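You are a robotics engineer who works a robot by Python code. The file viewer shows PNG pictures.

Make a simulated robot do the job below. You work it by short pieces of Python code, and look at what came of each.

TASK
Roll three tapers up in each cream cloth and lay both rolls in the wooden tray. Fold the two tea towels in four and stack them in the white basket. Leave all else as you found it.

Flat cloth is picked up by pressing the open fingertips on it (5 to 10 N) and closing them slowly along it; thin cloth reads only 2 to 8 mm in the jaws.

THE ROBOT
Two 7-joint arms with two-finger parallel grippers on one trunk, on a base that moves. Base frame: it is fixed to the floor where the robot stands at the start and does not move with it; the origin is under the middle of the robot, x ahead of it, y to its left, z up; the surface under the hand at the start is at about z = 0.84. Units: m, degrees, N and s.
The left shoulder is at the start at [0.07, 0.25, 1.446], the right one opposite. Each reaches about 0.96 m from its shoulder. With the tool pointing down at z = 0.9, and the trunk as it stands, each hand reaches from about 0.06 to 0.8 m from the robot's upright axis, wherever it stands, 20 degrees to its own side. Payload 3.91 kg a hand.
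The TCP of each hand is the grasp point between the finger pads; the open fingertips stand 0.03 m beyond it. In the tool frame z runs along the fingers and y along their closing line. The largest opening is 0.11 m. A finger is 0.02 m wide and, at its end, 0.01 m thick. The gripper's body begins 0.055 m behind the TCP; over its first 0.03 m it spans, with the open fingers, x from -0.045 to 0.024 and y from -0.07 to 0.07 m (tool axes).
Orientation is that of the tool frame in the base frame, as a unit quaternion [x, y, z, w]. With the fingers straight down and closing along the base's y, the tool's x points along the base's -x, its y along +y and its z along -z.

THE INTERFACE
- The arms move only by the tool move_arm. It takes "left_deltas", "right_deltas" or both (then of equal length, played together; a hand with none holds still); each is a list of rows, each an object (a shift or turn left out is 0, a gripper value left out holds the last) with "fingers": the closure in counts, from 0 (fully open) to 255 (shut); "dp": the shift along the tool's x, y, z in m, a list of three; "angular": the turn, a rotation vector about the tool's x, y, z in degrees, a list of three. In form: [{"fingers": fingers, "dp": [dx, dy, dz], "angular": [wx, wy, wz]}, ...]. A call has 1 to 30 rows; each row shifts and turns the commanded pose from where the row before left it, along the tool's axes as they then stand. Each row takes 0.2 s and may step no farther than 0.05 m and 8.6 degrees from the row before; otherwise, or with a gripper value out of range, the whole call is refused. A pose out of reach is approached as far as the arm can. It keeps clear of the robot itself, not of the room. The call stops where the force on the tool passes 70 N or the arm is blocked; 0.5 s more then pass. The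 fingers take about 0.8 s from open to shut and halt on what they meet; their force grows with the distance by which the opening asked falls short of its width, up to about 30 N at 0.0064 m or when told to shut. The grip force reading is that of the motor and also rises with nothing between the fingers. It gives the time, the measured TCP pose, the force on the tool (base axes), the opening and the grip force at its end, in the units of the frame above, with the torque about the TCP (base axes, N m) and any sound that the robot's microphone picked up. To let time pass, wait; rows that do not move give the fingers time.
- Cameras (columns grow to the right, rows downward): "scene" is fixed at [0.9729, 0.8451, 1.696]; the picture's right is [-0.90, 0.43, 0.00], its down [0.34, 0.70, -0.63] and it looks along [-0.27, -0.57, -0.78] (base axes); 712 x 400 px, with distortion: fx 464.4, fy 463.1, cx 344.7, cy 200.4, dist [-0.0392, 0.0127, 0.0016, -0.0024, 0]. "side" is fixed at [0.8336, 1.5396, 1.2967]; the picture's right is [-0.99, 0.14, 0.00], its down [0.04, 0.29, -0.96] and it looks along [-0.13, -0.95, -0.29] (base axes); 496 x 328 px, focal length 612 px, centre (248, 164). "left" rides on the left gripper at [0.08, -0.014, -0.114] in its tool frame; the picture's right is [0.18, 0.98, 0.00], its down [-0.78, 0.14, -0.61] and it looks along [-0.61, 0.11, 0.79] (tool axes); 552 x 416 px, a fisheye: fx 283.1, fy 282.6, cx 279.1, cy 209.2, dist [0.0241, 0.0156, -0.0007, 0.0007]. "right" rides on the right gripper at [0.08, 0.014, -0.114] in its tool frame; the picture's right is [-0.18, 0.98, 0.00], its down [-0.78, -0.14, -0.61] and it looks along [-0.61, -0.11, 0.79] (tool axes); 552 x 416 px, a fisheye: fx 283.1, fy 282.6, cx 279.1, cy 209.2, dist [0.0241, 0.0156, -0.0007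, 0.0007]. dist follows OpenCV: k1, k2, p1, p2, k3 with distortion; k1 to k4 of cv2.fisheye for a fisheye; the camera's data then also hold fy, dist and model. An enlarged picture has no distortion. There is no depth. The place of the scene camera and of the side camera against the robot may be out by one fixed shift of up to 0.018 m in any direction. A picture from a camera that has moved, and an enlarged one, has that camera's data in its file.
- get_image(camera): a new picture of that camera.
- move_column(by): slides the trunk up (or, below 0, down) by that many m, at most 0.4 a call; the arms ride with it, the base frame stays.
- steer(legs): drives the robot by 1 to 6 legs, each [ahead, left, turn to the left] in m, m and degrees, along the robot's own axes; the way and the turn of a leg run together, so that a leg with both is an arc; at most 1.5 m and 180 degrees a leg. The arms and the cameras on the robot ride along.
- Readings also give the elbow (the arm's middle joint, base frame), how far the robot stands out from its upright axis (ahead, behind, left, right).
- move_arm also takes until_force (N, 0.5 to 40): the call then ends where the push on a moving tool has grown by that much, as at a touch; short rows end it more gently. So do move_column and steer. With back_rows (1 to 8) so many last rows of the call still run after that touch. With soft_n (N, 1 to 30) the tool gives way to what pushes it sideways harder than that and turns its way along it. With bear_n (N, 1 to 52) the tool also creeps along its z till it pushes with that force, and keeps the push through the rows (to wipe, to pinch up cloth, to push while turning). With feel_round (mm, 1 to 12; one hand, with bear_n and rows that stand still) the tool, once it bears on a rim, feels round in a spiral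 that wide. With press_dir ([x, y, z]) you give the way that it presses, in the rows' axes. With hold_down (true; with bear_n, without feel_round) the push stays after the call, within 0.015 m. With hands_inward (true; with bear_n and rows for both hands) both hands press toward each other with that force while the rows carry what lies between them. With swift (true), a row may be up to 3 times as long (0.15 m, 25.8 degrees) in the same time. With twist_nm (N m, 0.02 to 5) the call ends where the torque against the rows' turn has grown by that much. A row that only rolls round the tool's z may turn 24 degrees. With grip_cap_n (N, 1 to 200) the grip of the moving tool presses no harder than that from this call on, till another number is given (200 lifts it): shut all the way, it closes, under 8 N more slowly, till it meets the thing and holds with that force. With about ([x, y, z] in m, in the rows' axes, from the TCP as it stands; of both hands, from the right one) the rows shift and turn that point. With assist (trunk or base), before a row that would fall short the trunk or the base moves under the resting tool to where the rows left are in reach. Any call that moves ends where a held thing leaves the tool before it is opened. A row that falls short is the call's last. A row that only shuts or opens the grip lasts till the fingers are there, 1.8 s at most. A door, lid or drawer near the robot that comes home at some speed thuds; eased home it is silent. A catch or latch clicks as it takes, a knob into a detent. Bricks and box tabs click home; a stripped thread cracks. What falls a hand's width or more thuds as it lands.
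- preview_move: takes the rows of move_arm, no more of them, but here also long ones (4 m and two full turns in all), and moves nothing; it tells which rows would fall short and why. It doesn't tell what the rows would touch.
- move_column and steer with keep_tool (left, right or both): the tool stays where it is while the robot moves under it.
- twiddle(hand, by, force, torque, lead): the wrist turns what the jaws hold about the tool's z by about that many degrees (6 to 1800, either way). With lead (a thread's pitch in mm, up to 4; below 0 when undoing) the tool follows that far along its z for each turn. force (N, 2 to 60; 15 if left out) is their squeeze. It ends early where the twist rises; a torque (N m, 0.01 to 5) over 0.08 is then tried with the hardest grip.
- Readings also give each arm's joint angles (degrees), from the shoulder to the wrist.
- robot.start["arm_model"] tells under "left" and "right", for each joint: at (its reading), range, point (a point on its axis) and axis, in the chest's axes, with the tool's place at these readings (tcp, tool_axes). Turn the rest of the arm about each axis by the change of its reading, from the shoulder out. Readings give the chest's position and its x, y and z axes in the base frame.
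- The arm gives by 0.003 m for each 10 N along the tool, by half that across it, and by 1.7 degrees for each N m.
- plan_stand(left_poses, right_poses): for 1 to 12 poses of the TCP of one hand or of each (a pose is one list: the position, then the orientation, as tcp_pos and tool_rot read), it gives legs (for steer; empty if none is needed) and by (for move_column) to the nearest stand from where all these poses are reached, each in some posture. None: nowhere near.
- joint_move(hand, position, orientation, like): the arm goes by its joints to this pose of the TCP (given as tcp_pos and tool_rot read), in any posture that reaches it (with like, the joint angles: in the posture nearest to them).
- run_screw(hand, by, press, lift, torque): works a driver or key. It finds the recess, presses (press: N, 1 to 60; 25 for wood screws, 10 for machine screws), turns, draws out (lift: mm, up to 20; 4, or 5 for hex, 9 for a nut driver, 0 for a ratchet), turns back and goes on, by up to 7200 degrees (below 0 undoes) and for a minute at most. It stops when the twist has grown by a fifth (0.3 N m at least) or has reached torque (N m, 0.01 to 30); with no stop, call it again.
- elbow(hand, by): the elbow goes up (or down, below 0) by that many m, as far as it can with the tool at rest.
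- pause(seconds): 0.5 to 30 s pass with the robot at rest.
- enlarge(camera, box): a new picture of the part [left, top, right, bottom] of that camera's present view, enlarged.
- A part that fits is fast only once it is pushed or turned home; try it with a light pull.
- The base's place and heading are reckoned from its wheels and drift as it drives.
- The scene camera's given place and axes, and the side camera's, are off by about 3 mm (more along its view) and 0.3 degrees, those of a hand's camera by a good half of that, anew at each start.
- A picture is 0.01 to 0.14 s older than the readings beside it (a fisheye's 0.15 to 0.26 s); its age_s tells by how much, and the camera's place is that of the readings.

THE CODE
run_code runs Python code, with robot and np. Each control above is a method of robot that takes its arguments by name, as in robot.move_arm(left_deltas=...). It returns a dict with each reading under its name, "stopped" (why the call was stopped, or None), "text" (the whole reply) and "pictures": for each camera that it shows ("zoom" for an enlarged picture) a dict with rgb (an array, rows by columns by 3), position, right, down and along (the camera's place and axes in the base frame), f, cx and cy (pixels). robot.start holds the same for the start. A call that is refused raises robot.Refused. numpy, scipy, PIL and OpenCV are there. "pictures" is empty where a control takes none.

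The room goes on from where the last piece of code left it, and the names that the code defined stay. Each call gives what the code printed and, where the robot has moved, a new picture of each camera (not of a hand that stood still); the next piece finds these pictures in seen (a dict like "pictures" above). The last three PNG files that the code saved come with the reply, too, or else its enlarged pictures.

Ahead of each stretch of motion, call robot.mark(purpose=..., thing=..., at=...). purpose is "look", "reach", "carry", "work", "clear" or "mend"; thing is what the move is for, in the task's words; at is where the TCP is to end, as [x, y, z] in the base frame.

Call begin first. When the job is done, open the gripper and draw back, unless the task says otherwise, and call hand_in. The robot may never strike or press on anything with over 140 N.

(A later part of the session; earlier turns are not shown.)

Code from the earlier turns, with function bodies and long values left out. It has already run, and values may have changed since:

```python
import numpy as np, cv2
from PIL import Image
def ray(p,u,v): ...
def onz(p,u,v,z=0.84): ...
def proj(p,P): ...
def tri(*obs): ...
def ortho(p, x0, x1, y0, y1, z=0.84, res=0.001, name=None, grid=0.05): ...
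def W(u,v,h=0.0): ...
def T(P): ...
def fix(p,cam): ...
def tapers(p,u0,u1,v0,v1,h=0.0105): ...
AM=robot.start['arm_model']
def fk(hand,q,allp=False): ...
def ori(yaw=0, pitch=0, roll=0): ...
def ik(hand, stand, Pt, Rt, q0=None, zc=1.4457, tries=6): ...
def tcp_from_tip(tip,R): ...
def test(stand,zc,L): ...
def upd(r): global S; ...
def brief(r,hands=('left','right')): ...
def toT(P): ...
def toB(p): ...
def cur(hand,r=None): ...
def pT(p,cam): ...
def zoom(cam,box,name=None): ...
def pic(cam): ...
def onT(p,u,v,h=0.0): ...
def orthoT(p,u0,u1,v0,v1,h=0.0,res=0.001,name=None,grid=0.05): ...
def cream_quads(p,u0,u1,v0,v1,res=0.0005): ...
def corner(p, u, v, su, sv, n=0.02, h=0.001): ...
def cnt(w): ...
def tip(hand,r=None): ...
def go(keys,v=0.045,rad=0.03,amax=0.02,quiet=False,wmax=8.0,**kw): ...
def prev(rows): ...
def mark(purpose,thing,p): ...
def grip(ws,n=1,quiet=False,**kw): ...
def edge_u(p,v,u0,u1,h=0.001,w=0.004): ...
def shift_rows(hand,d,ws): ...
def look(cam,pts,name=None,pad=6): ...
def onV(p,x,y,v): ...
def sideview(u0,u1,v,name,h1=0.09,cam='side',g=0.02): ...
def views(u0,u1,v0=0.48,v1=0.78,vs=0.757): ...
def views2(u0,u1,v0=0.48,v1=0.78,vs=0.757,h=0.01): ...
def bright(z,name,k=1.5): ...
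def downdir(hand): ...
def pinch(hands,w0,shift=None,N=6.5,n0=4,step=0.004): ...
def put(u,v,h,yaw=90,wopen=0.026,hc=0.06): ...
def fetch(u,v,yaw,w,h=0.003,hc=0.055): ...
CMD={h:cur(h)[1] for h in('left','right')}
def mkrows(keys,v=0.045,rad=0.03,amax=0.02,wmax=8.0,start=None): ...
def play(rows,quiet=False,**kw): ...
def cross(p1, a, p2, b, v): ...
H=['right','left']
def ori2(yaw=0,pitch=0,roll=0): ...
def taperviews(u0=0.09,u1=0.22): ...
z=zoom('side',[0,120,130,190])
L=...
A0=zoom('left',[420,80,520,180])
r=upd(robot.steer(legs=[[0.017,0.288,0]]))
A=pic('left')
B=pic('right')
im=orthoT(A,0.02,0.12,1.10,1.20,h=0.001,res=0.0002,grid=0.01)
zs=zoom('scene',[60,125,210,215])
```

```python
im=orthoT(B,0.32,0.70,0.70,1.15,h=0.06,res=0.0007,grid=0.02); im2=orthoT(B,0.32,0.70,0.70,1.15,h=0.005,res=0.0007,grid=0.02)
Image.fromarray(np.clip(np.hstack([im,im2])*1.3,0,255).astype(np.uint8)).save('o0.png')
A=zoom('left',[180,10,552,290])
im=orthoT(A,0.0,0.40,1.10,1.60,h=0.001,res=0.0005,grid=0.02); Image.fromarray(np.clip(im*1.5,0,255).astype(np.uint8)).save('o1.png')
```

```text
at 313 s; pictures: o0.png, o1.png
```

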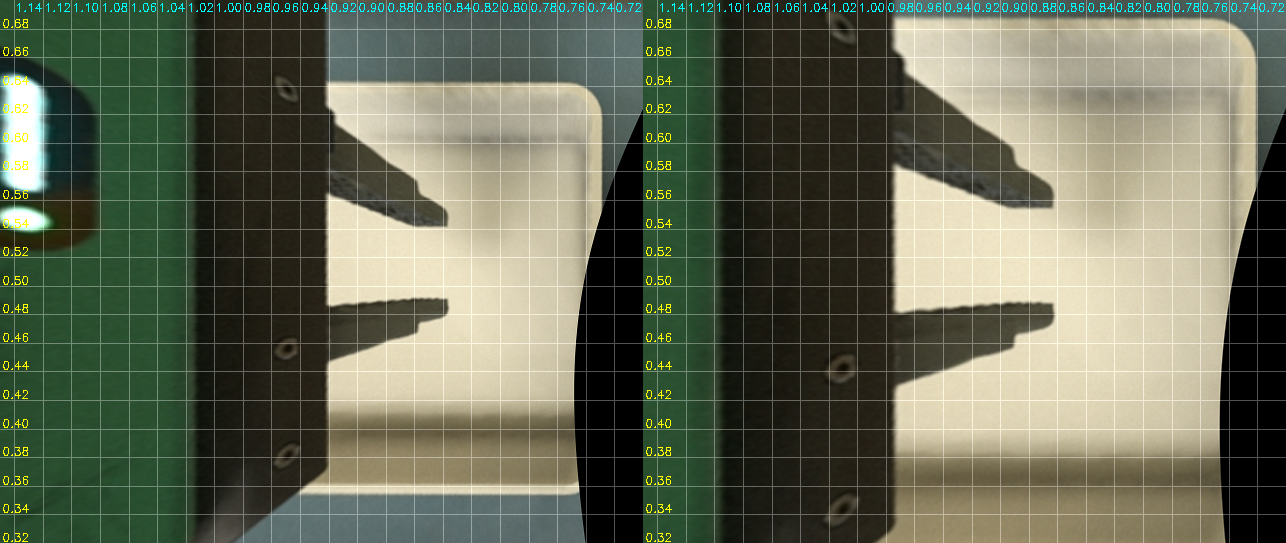

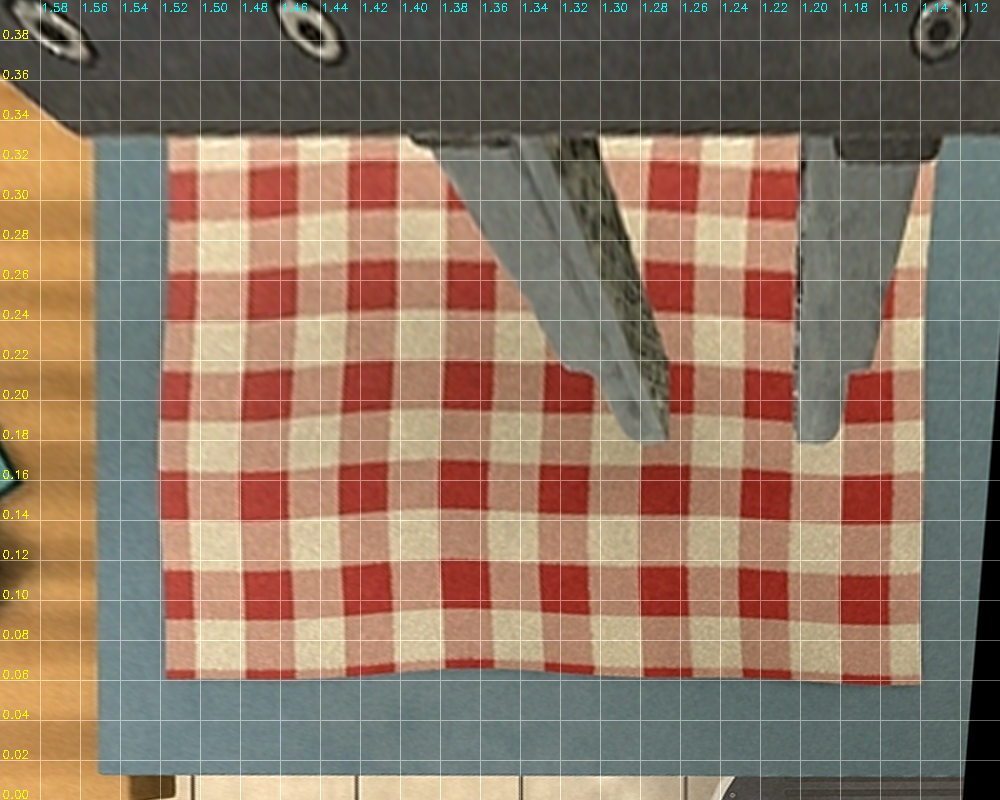

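```python
mark('reach','red tea towel',(0.338,1.325,0.0))
K={'right':[((0.45,0.96,0.125),ori(90),0.036),((0.35,1.13,0.12),ori(90),0.036),((0.338,1.148,0.10),ori(90),0.036)],
   'left':[((0.20,1.34,0.14),ori(-36),0.036),((0.325,1.49,0.12),ori(-84),0.036),((0.338,1.503,0.10),ori(-90),0.036)]}
rows=mkrows(K,v=0.045,rad=0.03); q=prev(rows); assert 'every row' in q['text']
r=play(rows)
A=pic('left'); B=pic('right')
ims=[orthoT(p,0.02,0.68,1.08,1.58,h=0.001,res=0.0007,grid=0.02) for p in(A,B)]
Image.fromarray(np.clip(np.hstack(ims)*1.4,0,255).astype(np.uint8)).save('o1.png')
```

```text
13 rows: every row is in reach
t 316.6 stopped: None
  right tip [0.3362 1.1462 0.0997] z [-0. -0. -1.] y [-1. -0.  0.] F [0.1, -0.3, 0.5] w 0.0358 g 0.0 q [50.3, 3.8, -77.5, 74.8, 49.4, -87.4, -22.6] el [0.18 0.81 0.35]
  left tip [0.3378 1.5028 0.1017] z [ 0.  0. -1.] y [1. 0. 0.] F [0.1, -0.3, -0.2] w 0.0358 g 0.1 q [59.9, 61.3, -91.2, 89.6, 74.1, -62.5, -57.5] el [0.05 1.66 0.5 ]
at 317 s; pictures: scene, right, left, side, o1.png
```

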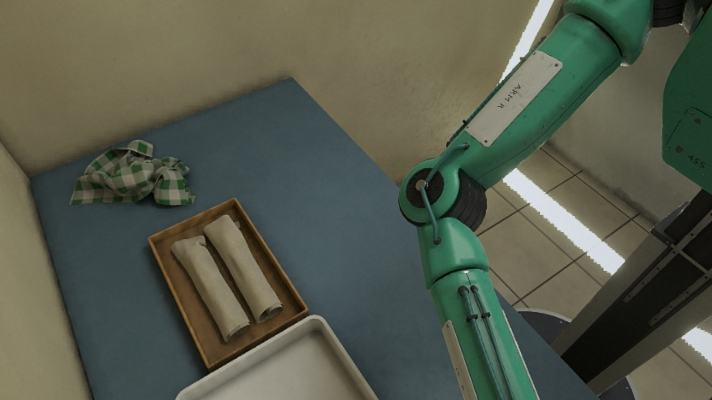

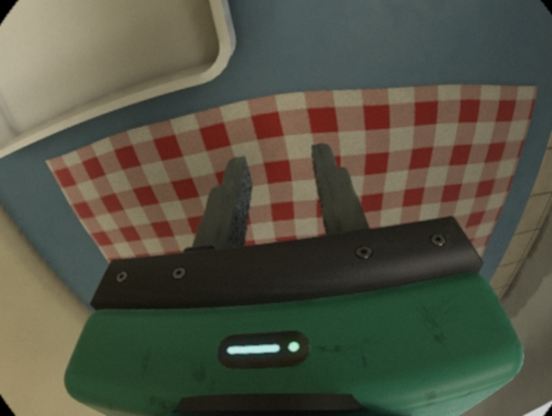

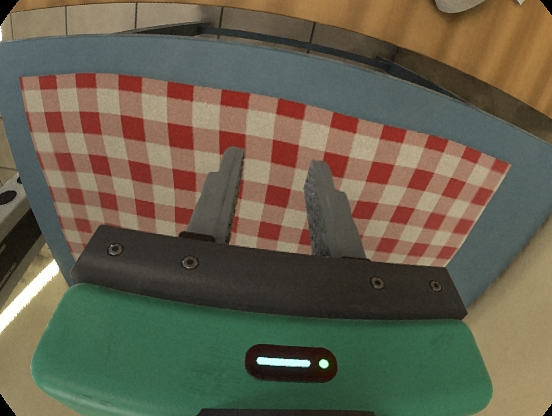

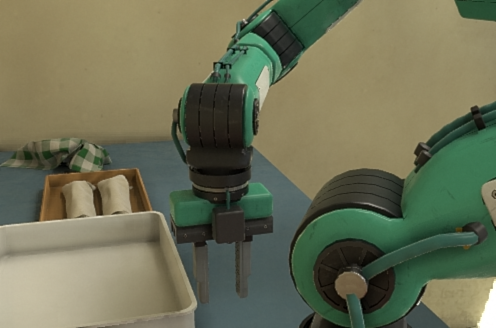

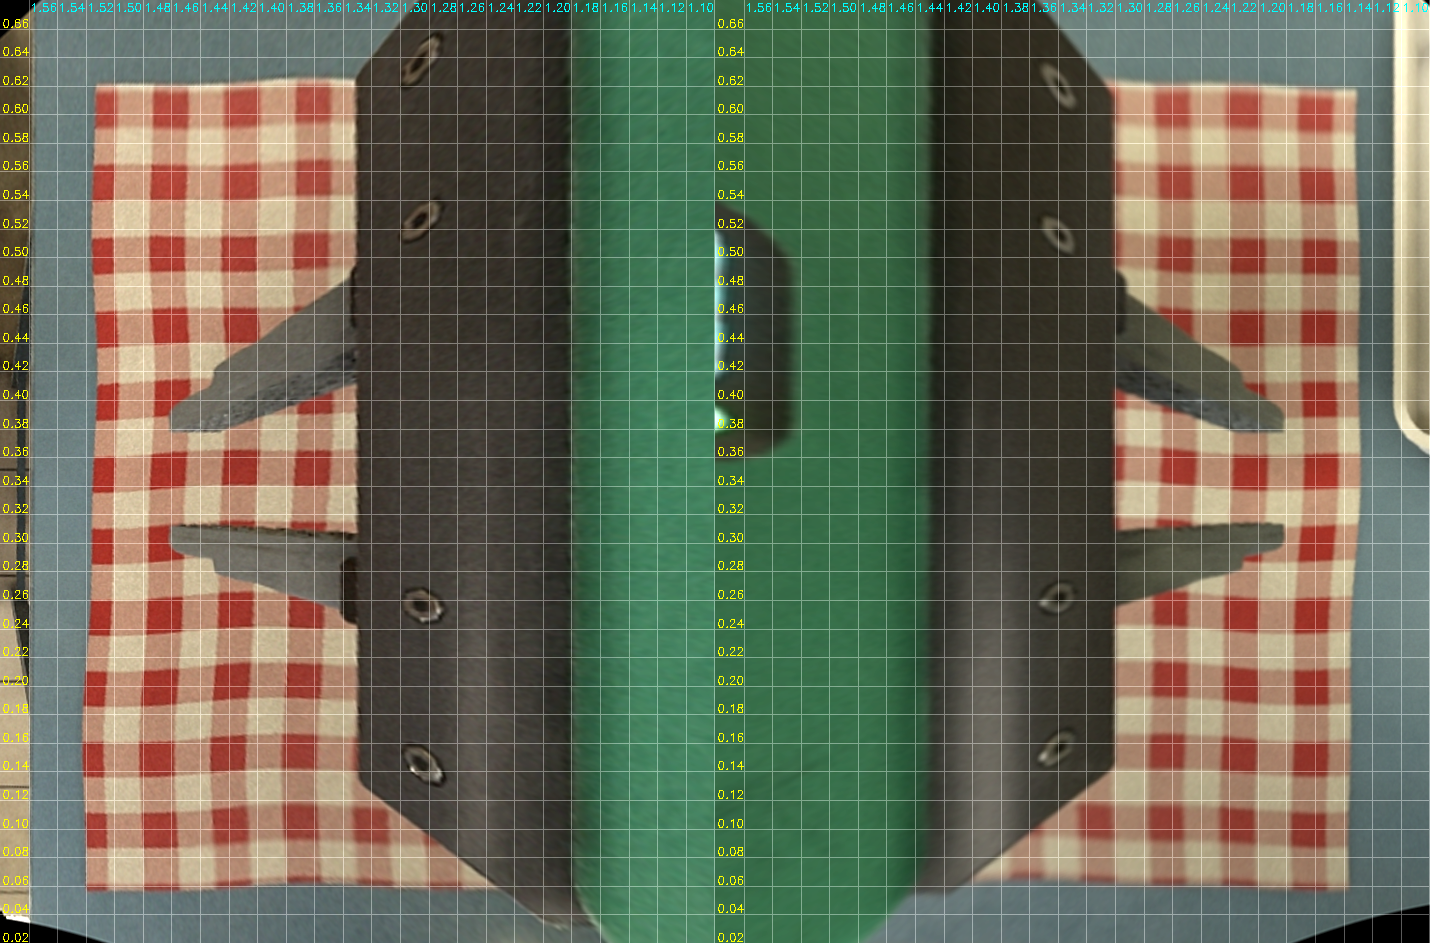

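```python
go({'right':[((0.337,1.143,0.02),None,None)],'left':[((0.3395,1.502,0.02),None,None)]},v=0.03,quiet=True)
go({'right':[((0.337,1.143,0.0035),None,None)],'left':[((0.3395,1.502,0.003),None,None)]},v=0.01)
r=pinch(H,0.036,N=6.5)
A=zoom('left',[180,50,380,250]); B=zoom('right',[180,50,380,250])
Image.fromarray(np.clip(np.hstack([A['rgb'],B['rgb']])*1.4,0,255).astype(np.uint8)).save('o1.png')
```

```text
t 319.3 stopped: None
  right tip [0.3368 1.1425 0.0041] z [-0. -0. -1.] y [-1. -0.  0.] F [0.1, -0.2, 0.4] w 0.0358 g 0.1 q [45.3, 0.5, -79.8, 61.4, 46.1, -76.6, -28.0] el [0.15 0.83 0.33]
  left tip [0.3397 1.5022 0.0029] z [ 0.  0. -1.] y [1. 0. 0.] F [0.3, -0.1, 0.1] w 0.0358 g 0.0 q [53.3, 53.3, -93.6, 76.3, 73.6, -53.2, -60.7] el [0.07 1.62 0.45]
t 320.3 stopped: None
  right tip [ 3.3680e-01  1.1432e+00 -1.0000e-04] z [ 0.  0. -1.] y [-1. -0.  0.] F [-0.1, 0.2, 7.4] w 0.0356 g 0.0 q [45.1, 0.1, -79.8, 60.2, 45.9, -75.7, -28.5] el [0.15 0.84 0.33]
  left tip [ 3.3990e-01  1.5023e+00 -4.0000e-04] z [ 0.  0. -1.] y [1. 0. 0.] F [1.1, 0.8, 6.8] w 0.0358 g 0.2 q [53.0, 52.9, -93.5, 75.5, 73.6, -52.7, -60.9] el [0.07 1.62 0.45]
t 323.9 stopped: stopped in row 8 (left hand): the held thing left the tool; the commanded pose is now the measured one
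  right tip [3.3700e-01 1.1452e+00 1.0000e-04] z [-0.  0. -1.] y [-1.   -0.01  0.  ] F [-0.2, 1.4, 1.0] w 0.0036 g 0.5 q [45.1, 0.1, -79.7, 60.4, 45.9, -75.8, -28.5] el [0.15 0.84 0.32]
  left tip [3.411e-01 1.500e+00 6.000e-04] z [ 0.01 -0.01 -1.  ] y [1.   0.01 0.01] F [-0.1, -1.9, 1.3] w 0.005 g 1.0 q [52.9, 53.0, -93.1, 75.9, 73.7, -52.7, -60.8] el [0.07 1.62 0.45]
at 324 s; pictures: scene, right, left, side, o1.png
```

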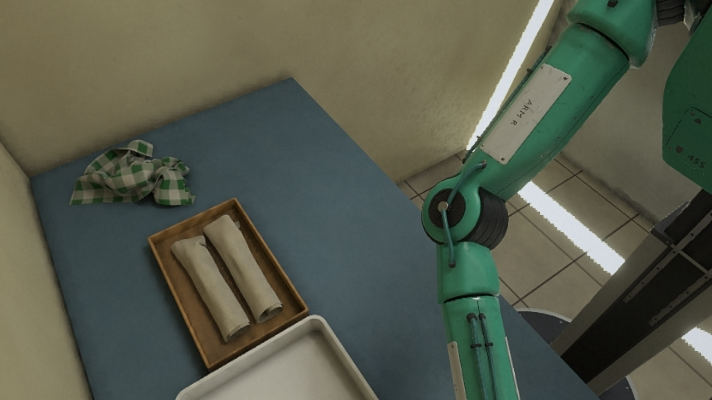

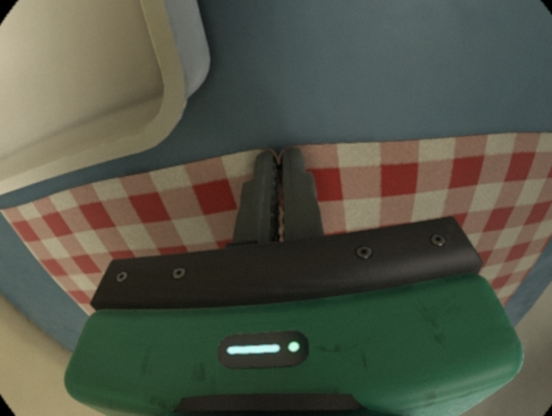

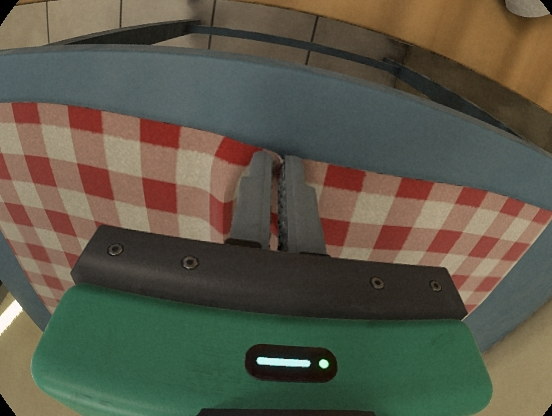

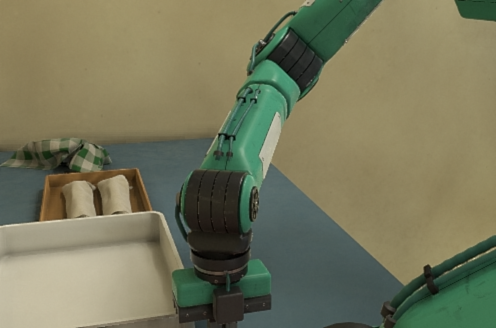

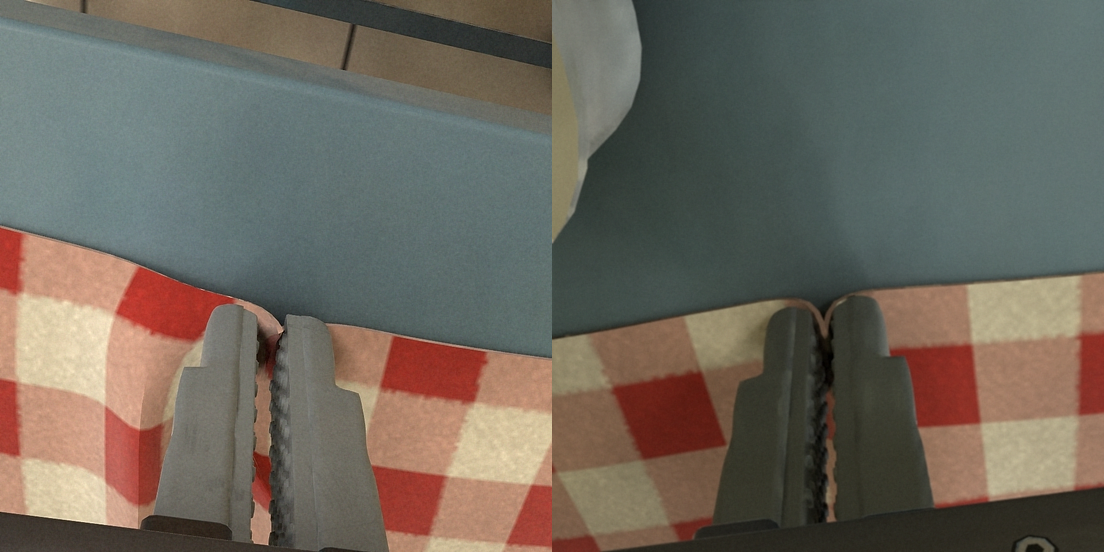

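```python
A=zoom('left',[220,115,330,225]); bright(A,'zl.png',1.5)
A=pic('left'); im=orthoT(A,0.22,0.44,1.40,1.55,h=0.001,res=0.00025,grid=0.01); Image.fromarray(np.clip(im*1.4,0,255).astype(np.uint8)).save('o1.png')
B=pic('right'); im=orthoT(B,0.02,0.66,1.10,1.55,h=0.001,res=0.0007,grid=0.02); Image.fromarray(np.clip(im*1.4,0,255).astype(np.uint8)).save('o0.png')
print(r['text'])
```

```text
time_s: 323.9
left_tcp_pos: [0.7277, 1.2251, 0.8736]
left_tool_rot: [0.656, 0.755, 0.0, 0.004]
left_force: [-0.1, -1.9, 1.3]
left_mean force: [-0.1, -1.4, 6.56]
left_ft_torque: [-0.02, -0.02, 0.01]
left_gripper_width: 0.005
left_grasp_force: 1.0
left_joint angles: [52.9, 53.0, -93.1, 75.9, 73.7, -52.7, -60.8]
left_elbow: [0.442, 1.3111, 1.2921]
right_tcp_pos: [0.7714, 0.8726, 0.8731]
right_tool_rot: [0.755, -0.656, -0.002, -0.001]
right_force: [-0.2, 1.4, 1.0]
right_mean force: [0.31, 0.95, 6.32]
right_ft_torque: [0.07, 0.0, 0.01]
right_gripper_width: 0.0036
right_grasp_force: 0.5
right_joint angles: [45.1, 0.1, -79.7, 60.4, 45.9, -75.8, -28.5]
right_elbow: [0.6299, 0.541, 1.167]
left joints allow a turn about the tool's z of: [110.0, -240.0]
right joints allow a turn about the tool's z of: [180.0, -150.0]
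trunk travel left (down, up): [-0.883, 0.057]
robot x, y, heading: [0.2441, 0.7217, 7.8]
stands out: [0.6, 0.29, 0.63, 0.31]
chest position: [0.2511, 0.7247, 1.4472]
chest axes: [[0.9907, 0.1357, -0.0036], [-0.1357, 0.9907, -0.0017], [0.0033, 0.0022, 1.0]]
stopped in row 8 (left hand): the held thing left the tool; the commanded pose is now the measured one
at 324 s; pictures: zl.png, o1.png, o0.png
```

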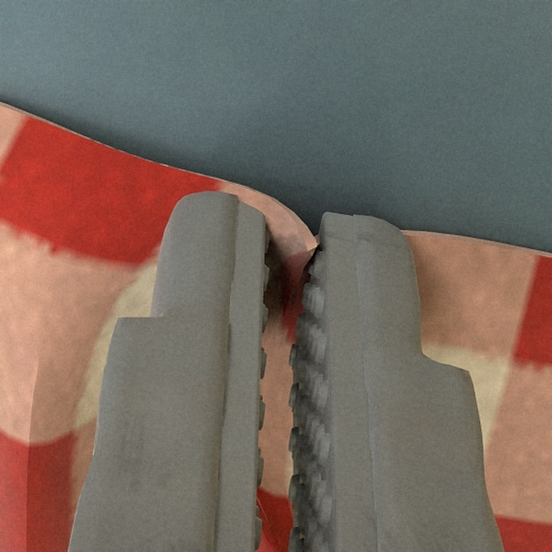

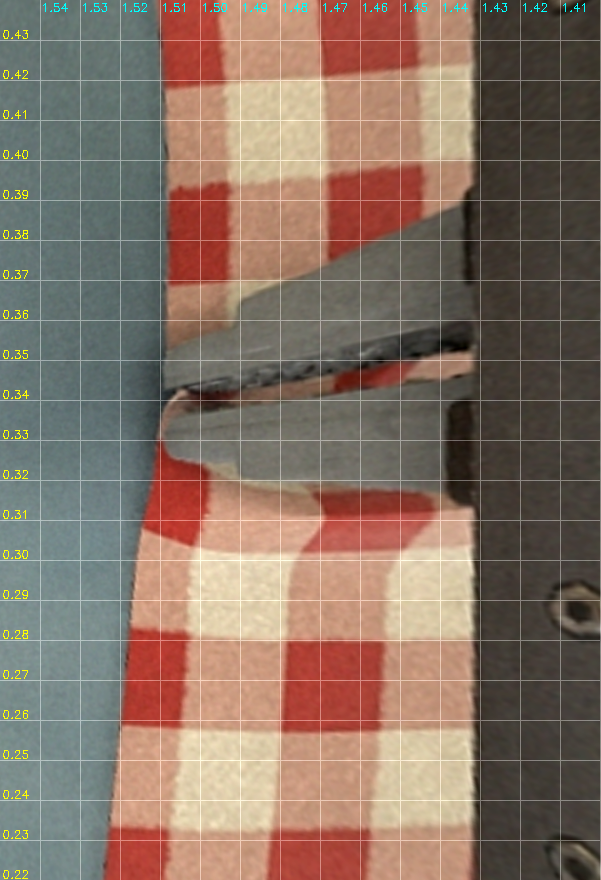

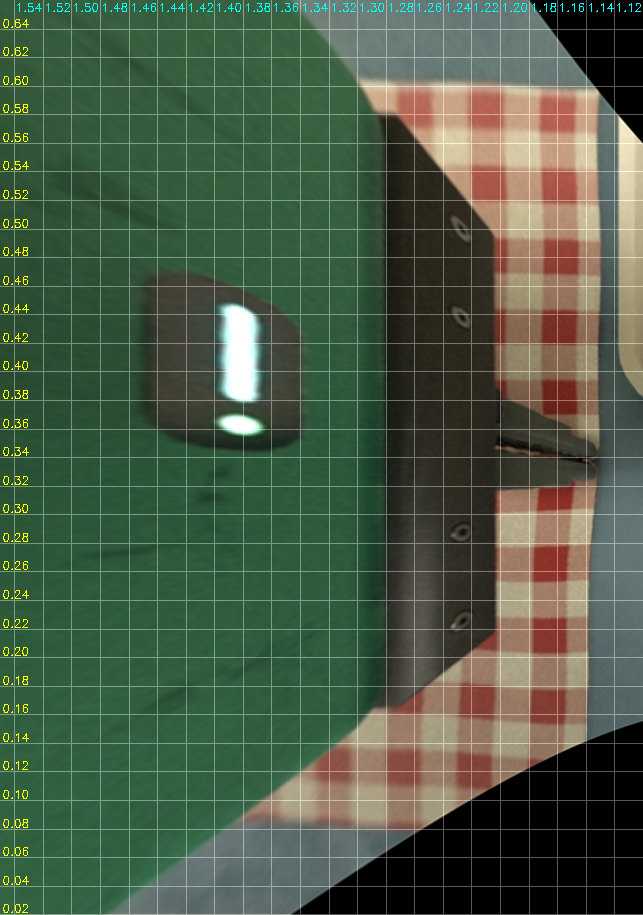

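```python
mark('mend','red tea towel',(0.34,1.498,0.0))
rows={'right':[{'fingers':255}]+[{}]*3,'left':shift_rows('left',(0,-0.001,0.012),[None,0.015,0.028,0.036])}
r=play(rows)
A=zoom('left',[190,90,370,270]); bright(A,'zl.png',1.5)
A=pic('left'); im=orthoT(A,0.22,0.44,1.40,1.55,h=0.001,res=0.00025,grid=0.01); Image.fromarray(np.clip(im*1.4,0,255).astype(np.uint8)).save('o1.png')
```

```text
t 325.2 stopped: None
  right tip [ 3.3710e-01  1.1447e+00 -1.0000e-04] z [-0.  0. -1.] y [-1.   -0.01  0.  ] F [0.1, 0.7, 2.7] w 0.0024 g 30.0 q [45.0, 0.1, -79.6, 60.4, 45.9, -75.8, -28.6] el [0.15 0.84 0.32]
  left tip [0.3411 1.4994 0.0114] z [ 0.01 -0.   -1.  ] y [1.   0.01 0.01] F [0.0, 0.0, 0.0] w 0.036 g 0.0 q [53.6, 54.0, -92.9, 77.7, 73.3, -53.8, -60.0] el [0.07 1.63 0.46]
at 325 s; pictures: scene, left, side, zl.png, o1.png
```

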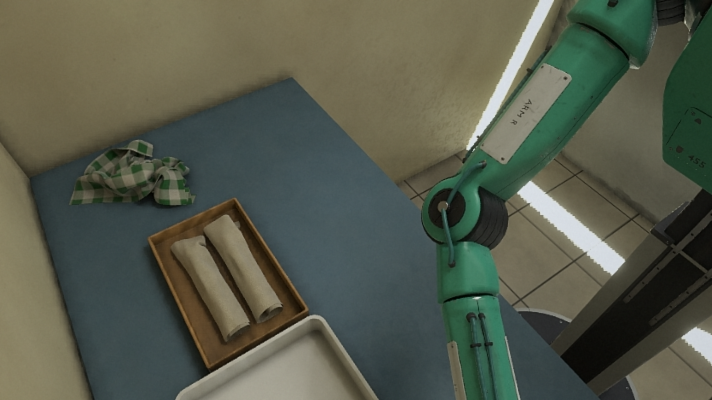

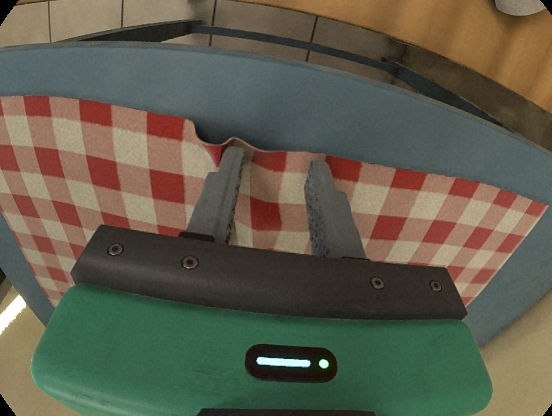

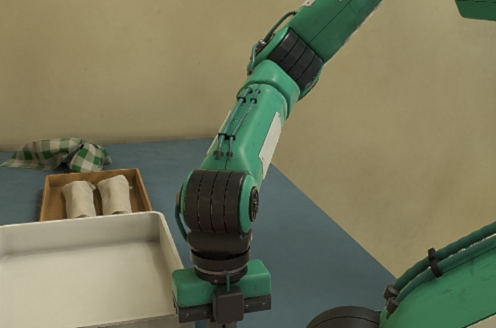

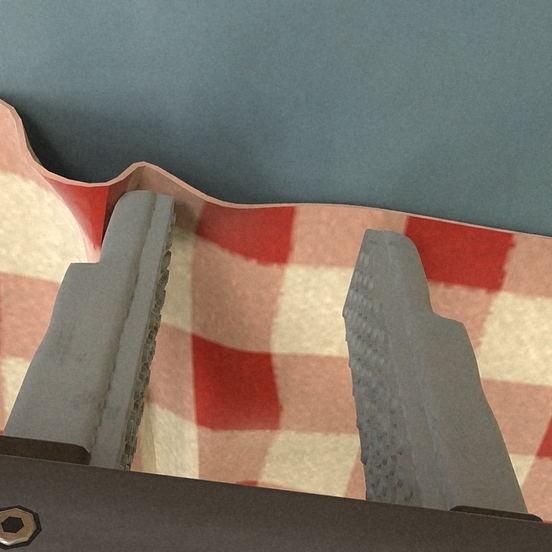

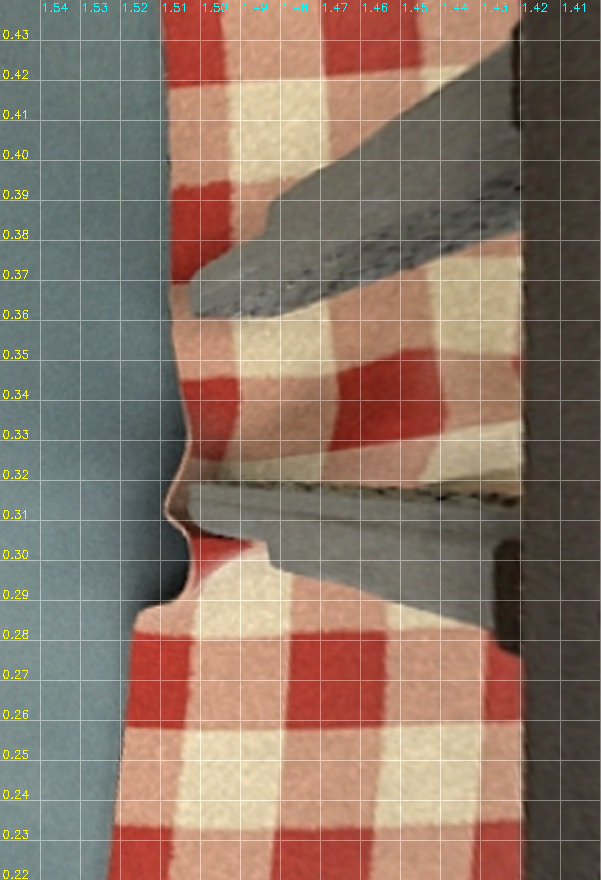

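```python
CMD['left']=cur('left')[1]
go({'left':[((0.331,1.497,0.0125),ori(-90),0.0175),((0.331,1.496,0.002),ori(-90),0.0175)]},v=[0.004,0.005],rad=0.002,quiet=True)
r=pinch(['left'],0.0175,{'left':(0,-0.002,0)},N=6.5,n0=3)
A=zoom('left',[220,115,330,225]); bright(A,'zl.png',1.5)
A=pic('left'); im=orthoT(A,0.22,0.44,1.40,1.55,h=0.001,res=0.00025,grid=0.01); Image.fromarray(np.clip(im*1.4,0,255).astype(np.uint8)).save('o1.png')
```

```text
t 327.3 stopped: None
  left tip [ 3.3080e-01  1.4961e+00 -3.0000e-04] z [ 0.  0. -1.] y [ 1. -0.  0.] F [0.4, 1.4, 7.9] w 0.018 g 0.1 q [52.3, 53.6, -93.0, 77.6, 72.3, -53.1, -59.6] el [0.07 1.63 0.45]
t 330.2 stopped: None
  left tip [ 3.3120e-01  1.4946e+00 -3.0000e-04] z [ 0.01  0.   -1.  ] y [ 1.   -0.    0.01] F [1.0, 0.8, 4.8] w 0.0 g 23.4 q [52.2, 53.6, -93.0, 78.0, 71.6, -53.0, -58.9] el [0.07 1.63 0.45]
at 330 s; pictures: scene, left, side, zl.png, o1.png
```

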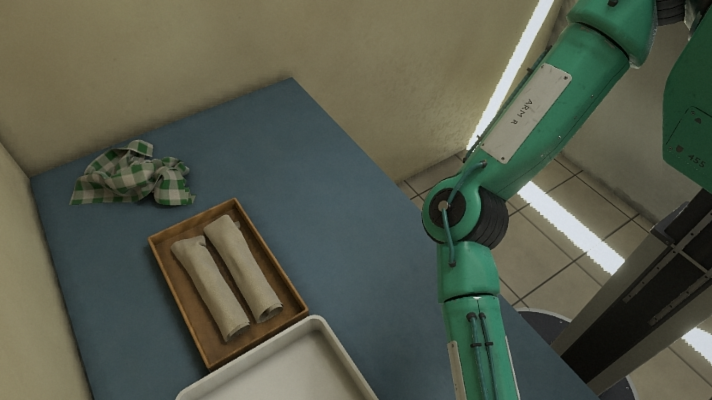

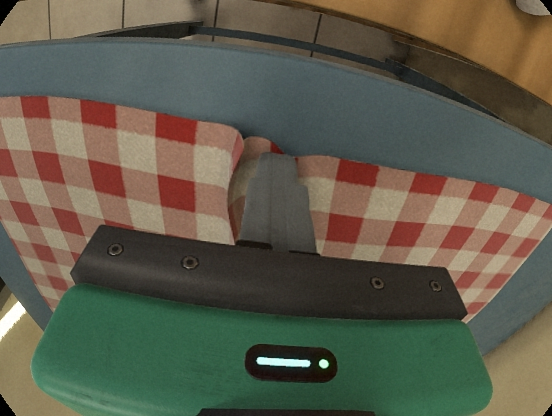

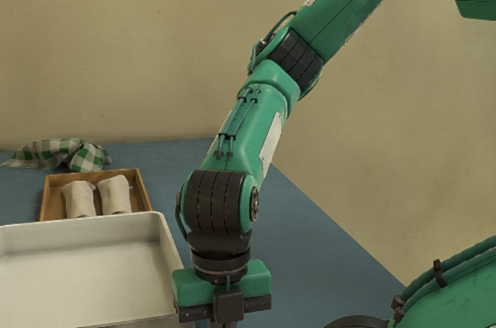

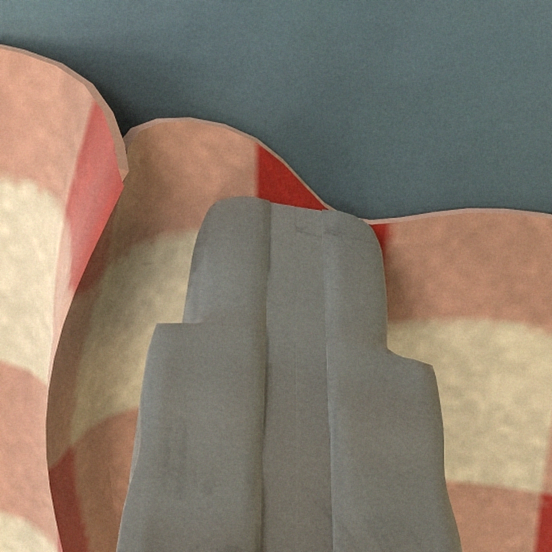

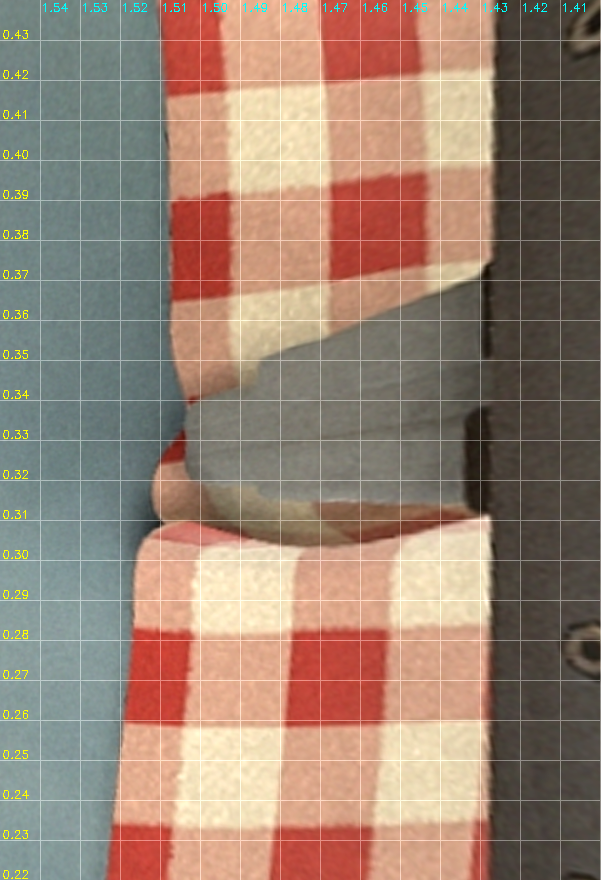

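```python
go({'left':[((0.332,1.494,0.028),None,0.004),((0.272,1.497,0.028),None,0.006),((0.27,1.497,0.002),None,0.006)]},v=[0.015,0.02,0.012],rad=0.01,quiet=True)
play({'left':[{}]*2+shift_rows('left',(-0.04,0,0),[None]*5)},bear_n=4,press_dir=downdir('left'))
go({'left':[((0.23,1.497,0.03),None,0.02),((0.31,1.492,0.035),None,0.05),((0.316,1.490,0.018),None,0.052)]},v=[0.015,0.03,0.012],rad=0.012)
A=zoom('left',[150,60,410,260]); bright(A,'zl.png',1.5)
A=pic('left'); im=orthoT(A,0.20,0.44,1.40,1.55,h=0.001,res=0.00025,grid=0.01); Image.fromarray(np.clip(im*1.4,0,255).astype(np.uint8)).save('o1.png')
```

```text
t 334.1 stopped: None
  left tip [0.2306 1.4968 0.    ] z [ 0.01  0.   -1.  ] y [1.   0.   0.01] F [1.7, -0.1, 4.9] w 0.006 g 0.0 q [46.1, 63.4, -93.8, 94.0, 61.5, -49.9, -48.1] el [0.01 1.66 0.47]
t 336.0 stopped: None
  left tip [0.3147 1.4903 0.0159] z [-0.  0. -1.] y [ 1.  0. -0.] F [-0.3, -0.4, -0.2] w 0.053 g 0.0 q [50.5, 56.4, -89.8, 83.5, 69.2, -55.7, -56.5] el [0.05 1.64 0.45]
at 336 s; pictures: scene, left, side, zl.png, o1.png
```

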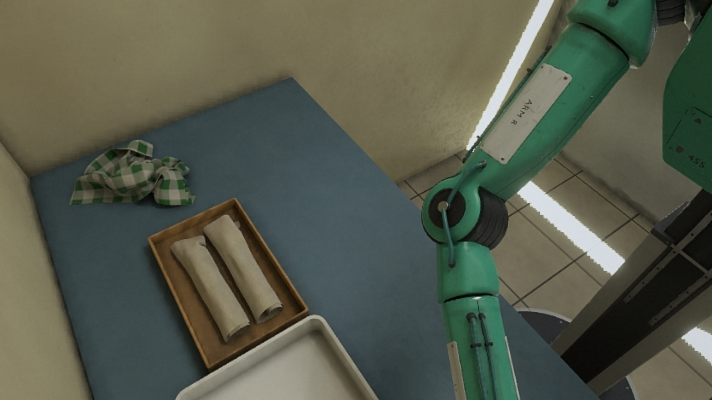

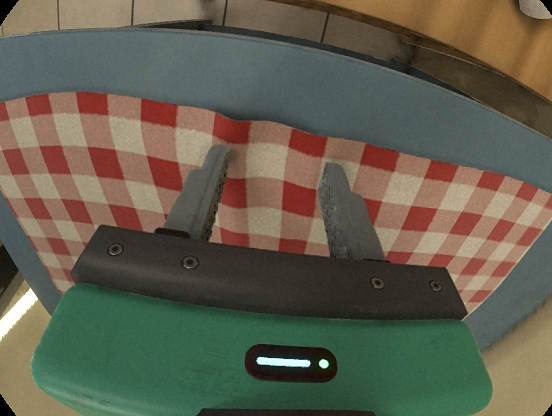

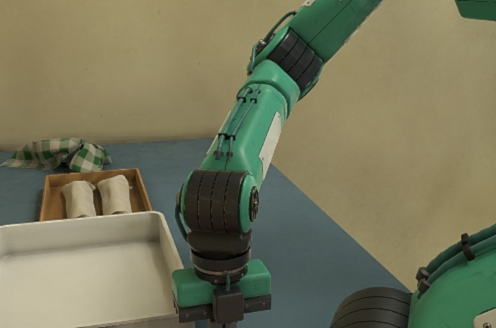

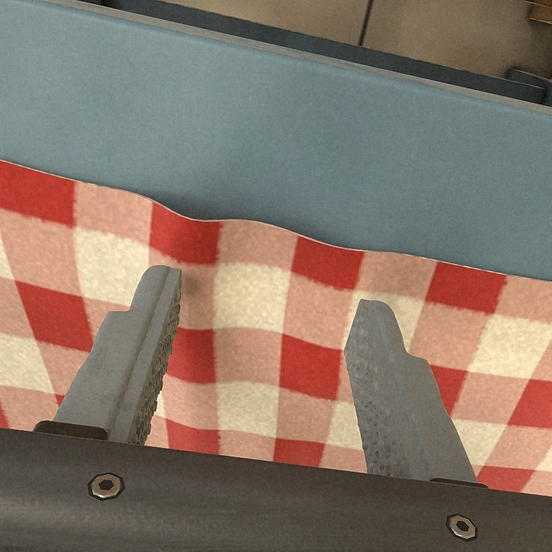

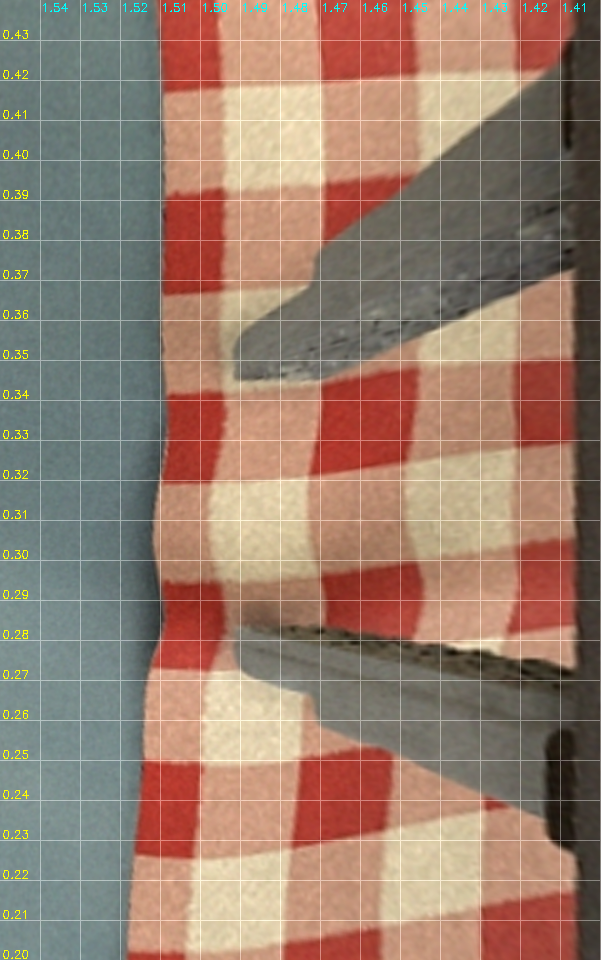

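```python
mark('reach','red tea towel',(0.3215,1.486,0.0))
go({'left':[((0.3215,1.488,0.002),None,None)]},v=0.007,quiet=True)
r=pinch(['left'],0.053,{'left':(0,-0.004,0)},N=7.5,n0=3)
A=zoom('left',[200,90,360,250]); bright(A,'zl.png',1.5)
A=pic('left'); im=orthoT(A,0.20,0.44,1.40,1.55,h=0.001,res=0.00025,grid=0.01); Image.fromarray(np.clip(im*1.4,0,255).astype(np.uint8)).save('o1.png')
```

```text
t 338.3 stopped: None
  left tip [ 3.2230e-01  1.4878e+00 -2.0000e-04] z [ 0.  0. -1.] y [1. 0. 0.] F [0.2, 0.2, 7.7] w 0.0528 g 0.0 q [49.6, 54.1, -89.7, 79.9, 69.1, -54.3, -57.3] el [0.06 1.63 0.44]
t 347.0 stopped: None
  left tip [ 3.2270e-01  1.4847e+00 -3.0000e-04] z [ 0.    0.01 -1.  ] y [1. 0. 0.] F [-0.2, 1.5, 7.5] w 0.0028 g 13.7 q [49.6, 53.8, -89.6, 80.1, 68.7, -54.8, -56.9] el [0.06 1.63 0.44]
at 347 s; pictures: scene, left, side, zl.png, o1.png
```

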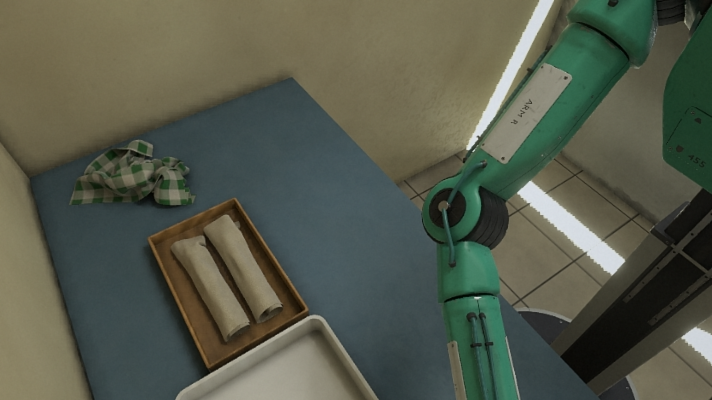

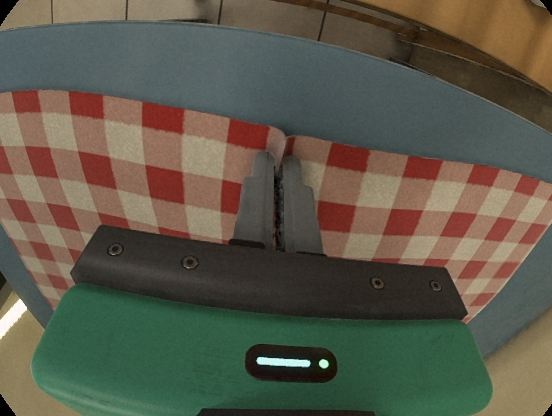

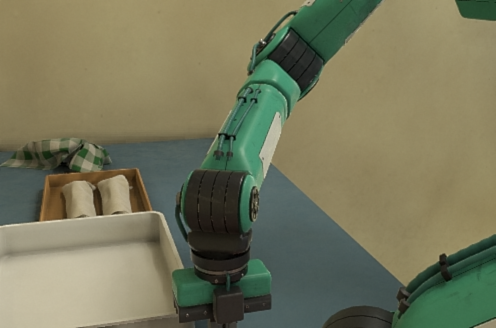

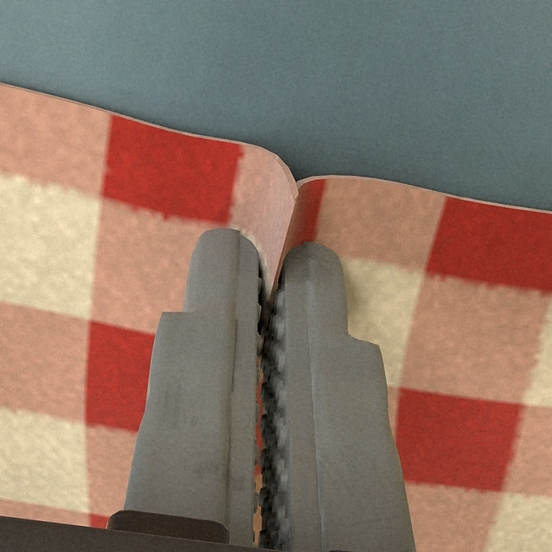

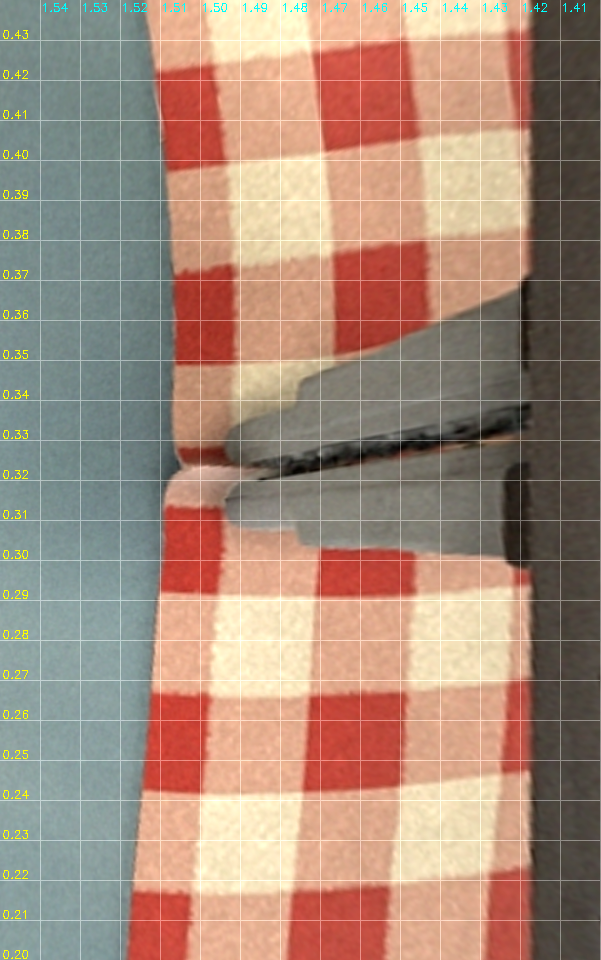

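```python
mark('work','red tea towel (fold in half)',(0.055,1.115,0.014))
up=[(0.334,0.0,0.07),(0.334,-0.15,0.255),(0.334,-0.2,0.29)]
K={'right':[((u,1.143+dv,h),ori(90),0.0) for u,dv,h in up],'left':[((u-0.002,1.4855+dv,h-0.005),ori(-90),0.0) for u,dv,h in up]}
rows=mkrows(K,v=[0.018,0.03,0.02],rad=0.03,amax=0.008); 
rows={h:[{'fingers':255}]+rows[h] for h in H}
q=prev(rows); assert 'every row' in q['text']
r=play(rows)
p=pic('side'); bright(p,'z2.png',1.3)
```

```text
18 rows: every row is in reach
t 351.2 stopped: None
  right tip [0.3348 0.9418 0.2887] z [ 0.  0. -1.] y [-1.   -0.01 -0.  ] F [0.3, -0.1, 0.0] w 0.0024 g 30.4 q [60.3, 33.1, -67.1, 107.5, 67.7, -101.8, -23.2] el [0.17 0.61 0.44]
  left tip [0.3309 1.2835 0.282 ] z [ 0.  0. -1.] y [1. 0. 0.] F [-0.3, -0.4, -0.1] w 0.0028 g 13.2 q [71.1, 47.9, -81.8, 110.7, 75.7, -88.9, -27.9] el [0.13 1.6  0.52]
at 352 s; pictures: scene, right, left, side, z2.png
```

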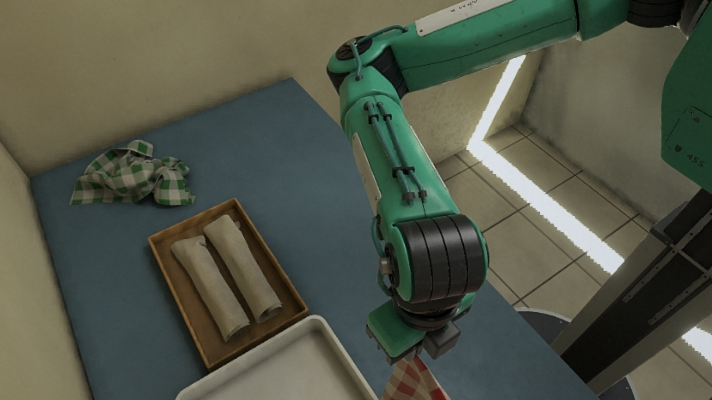

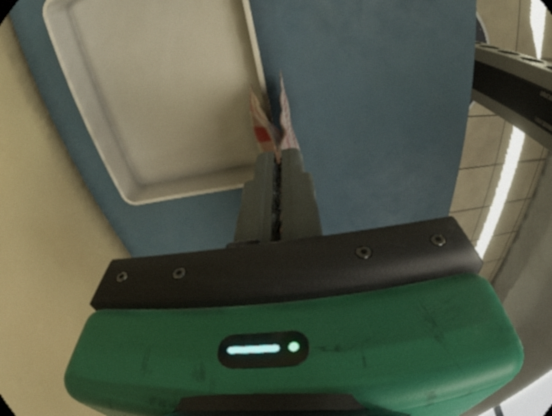

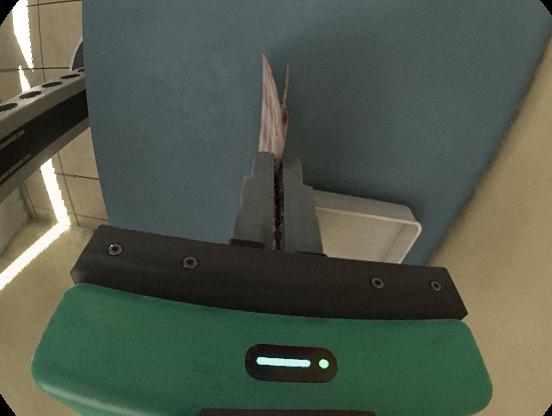

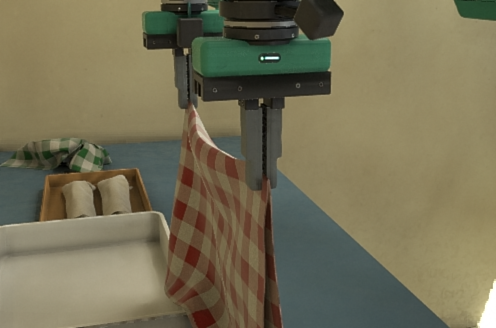

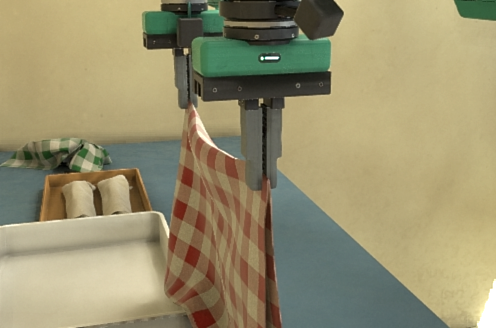

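```python
z=zoom('side',[130,90,330,328]); bright(z,'z2.png',1.4)
B=zoom('right',[220,50,340,170]); bright(B,'zr.png',1.5)
A=zoom('left',[220,40,340,160]); bright(A,'zl.png',1.5)
```

```text
at 352 s; pictures: z2.png, zr.png, zl.png
```

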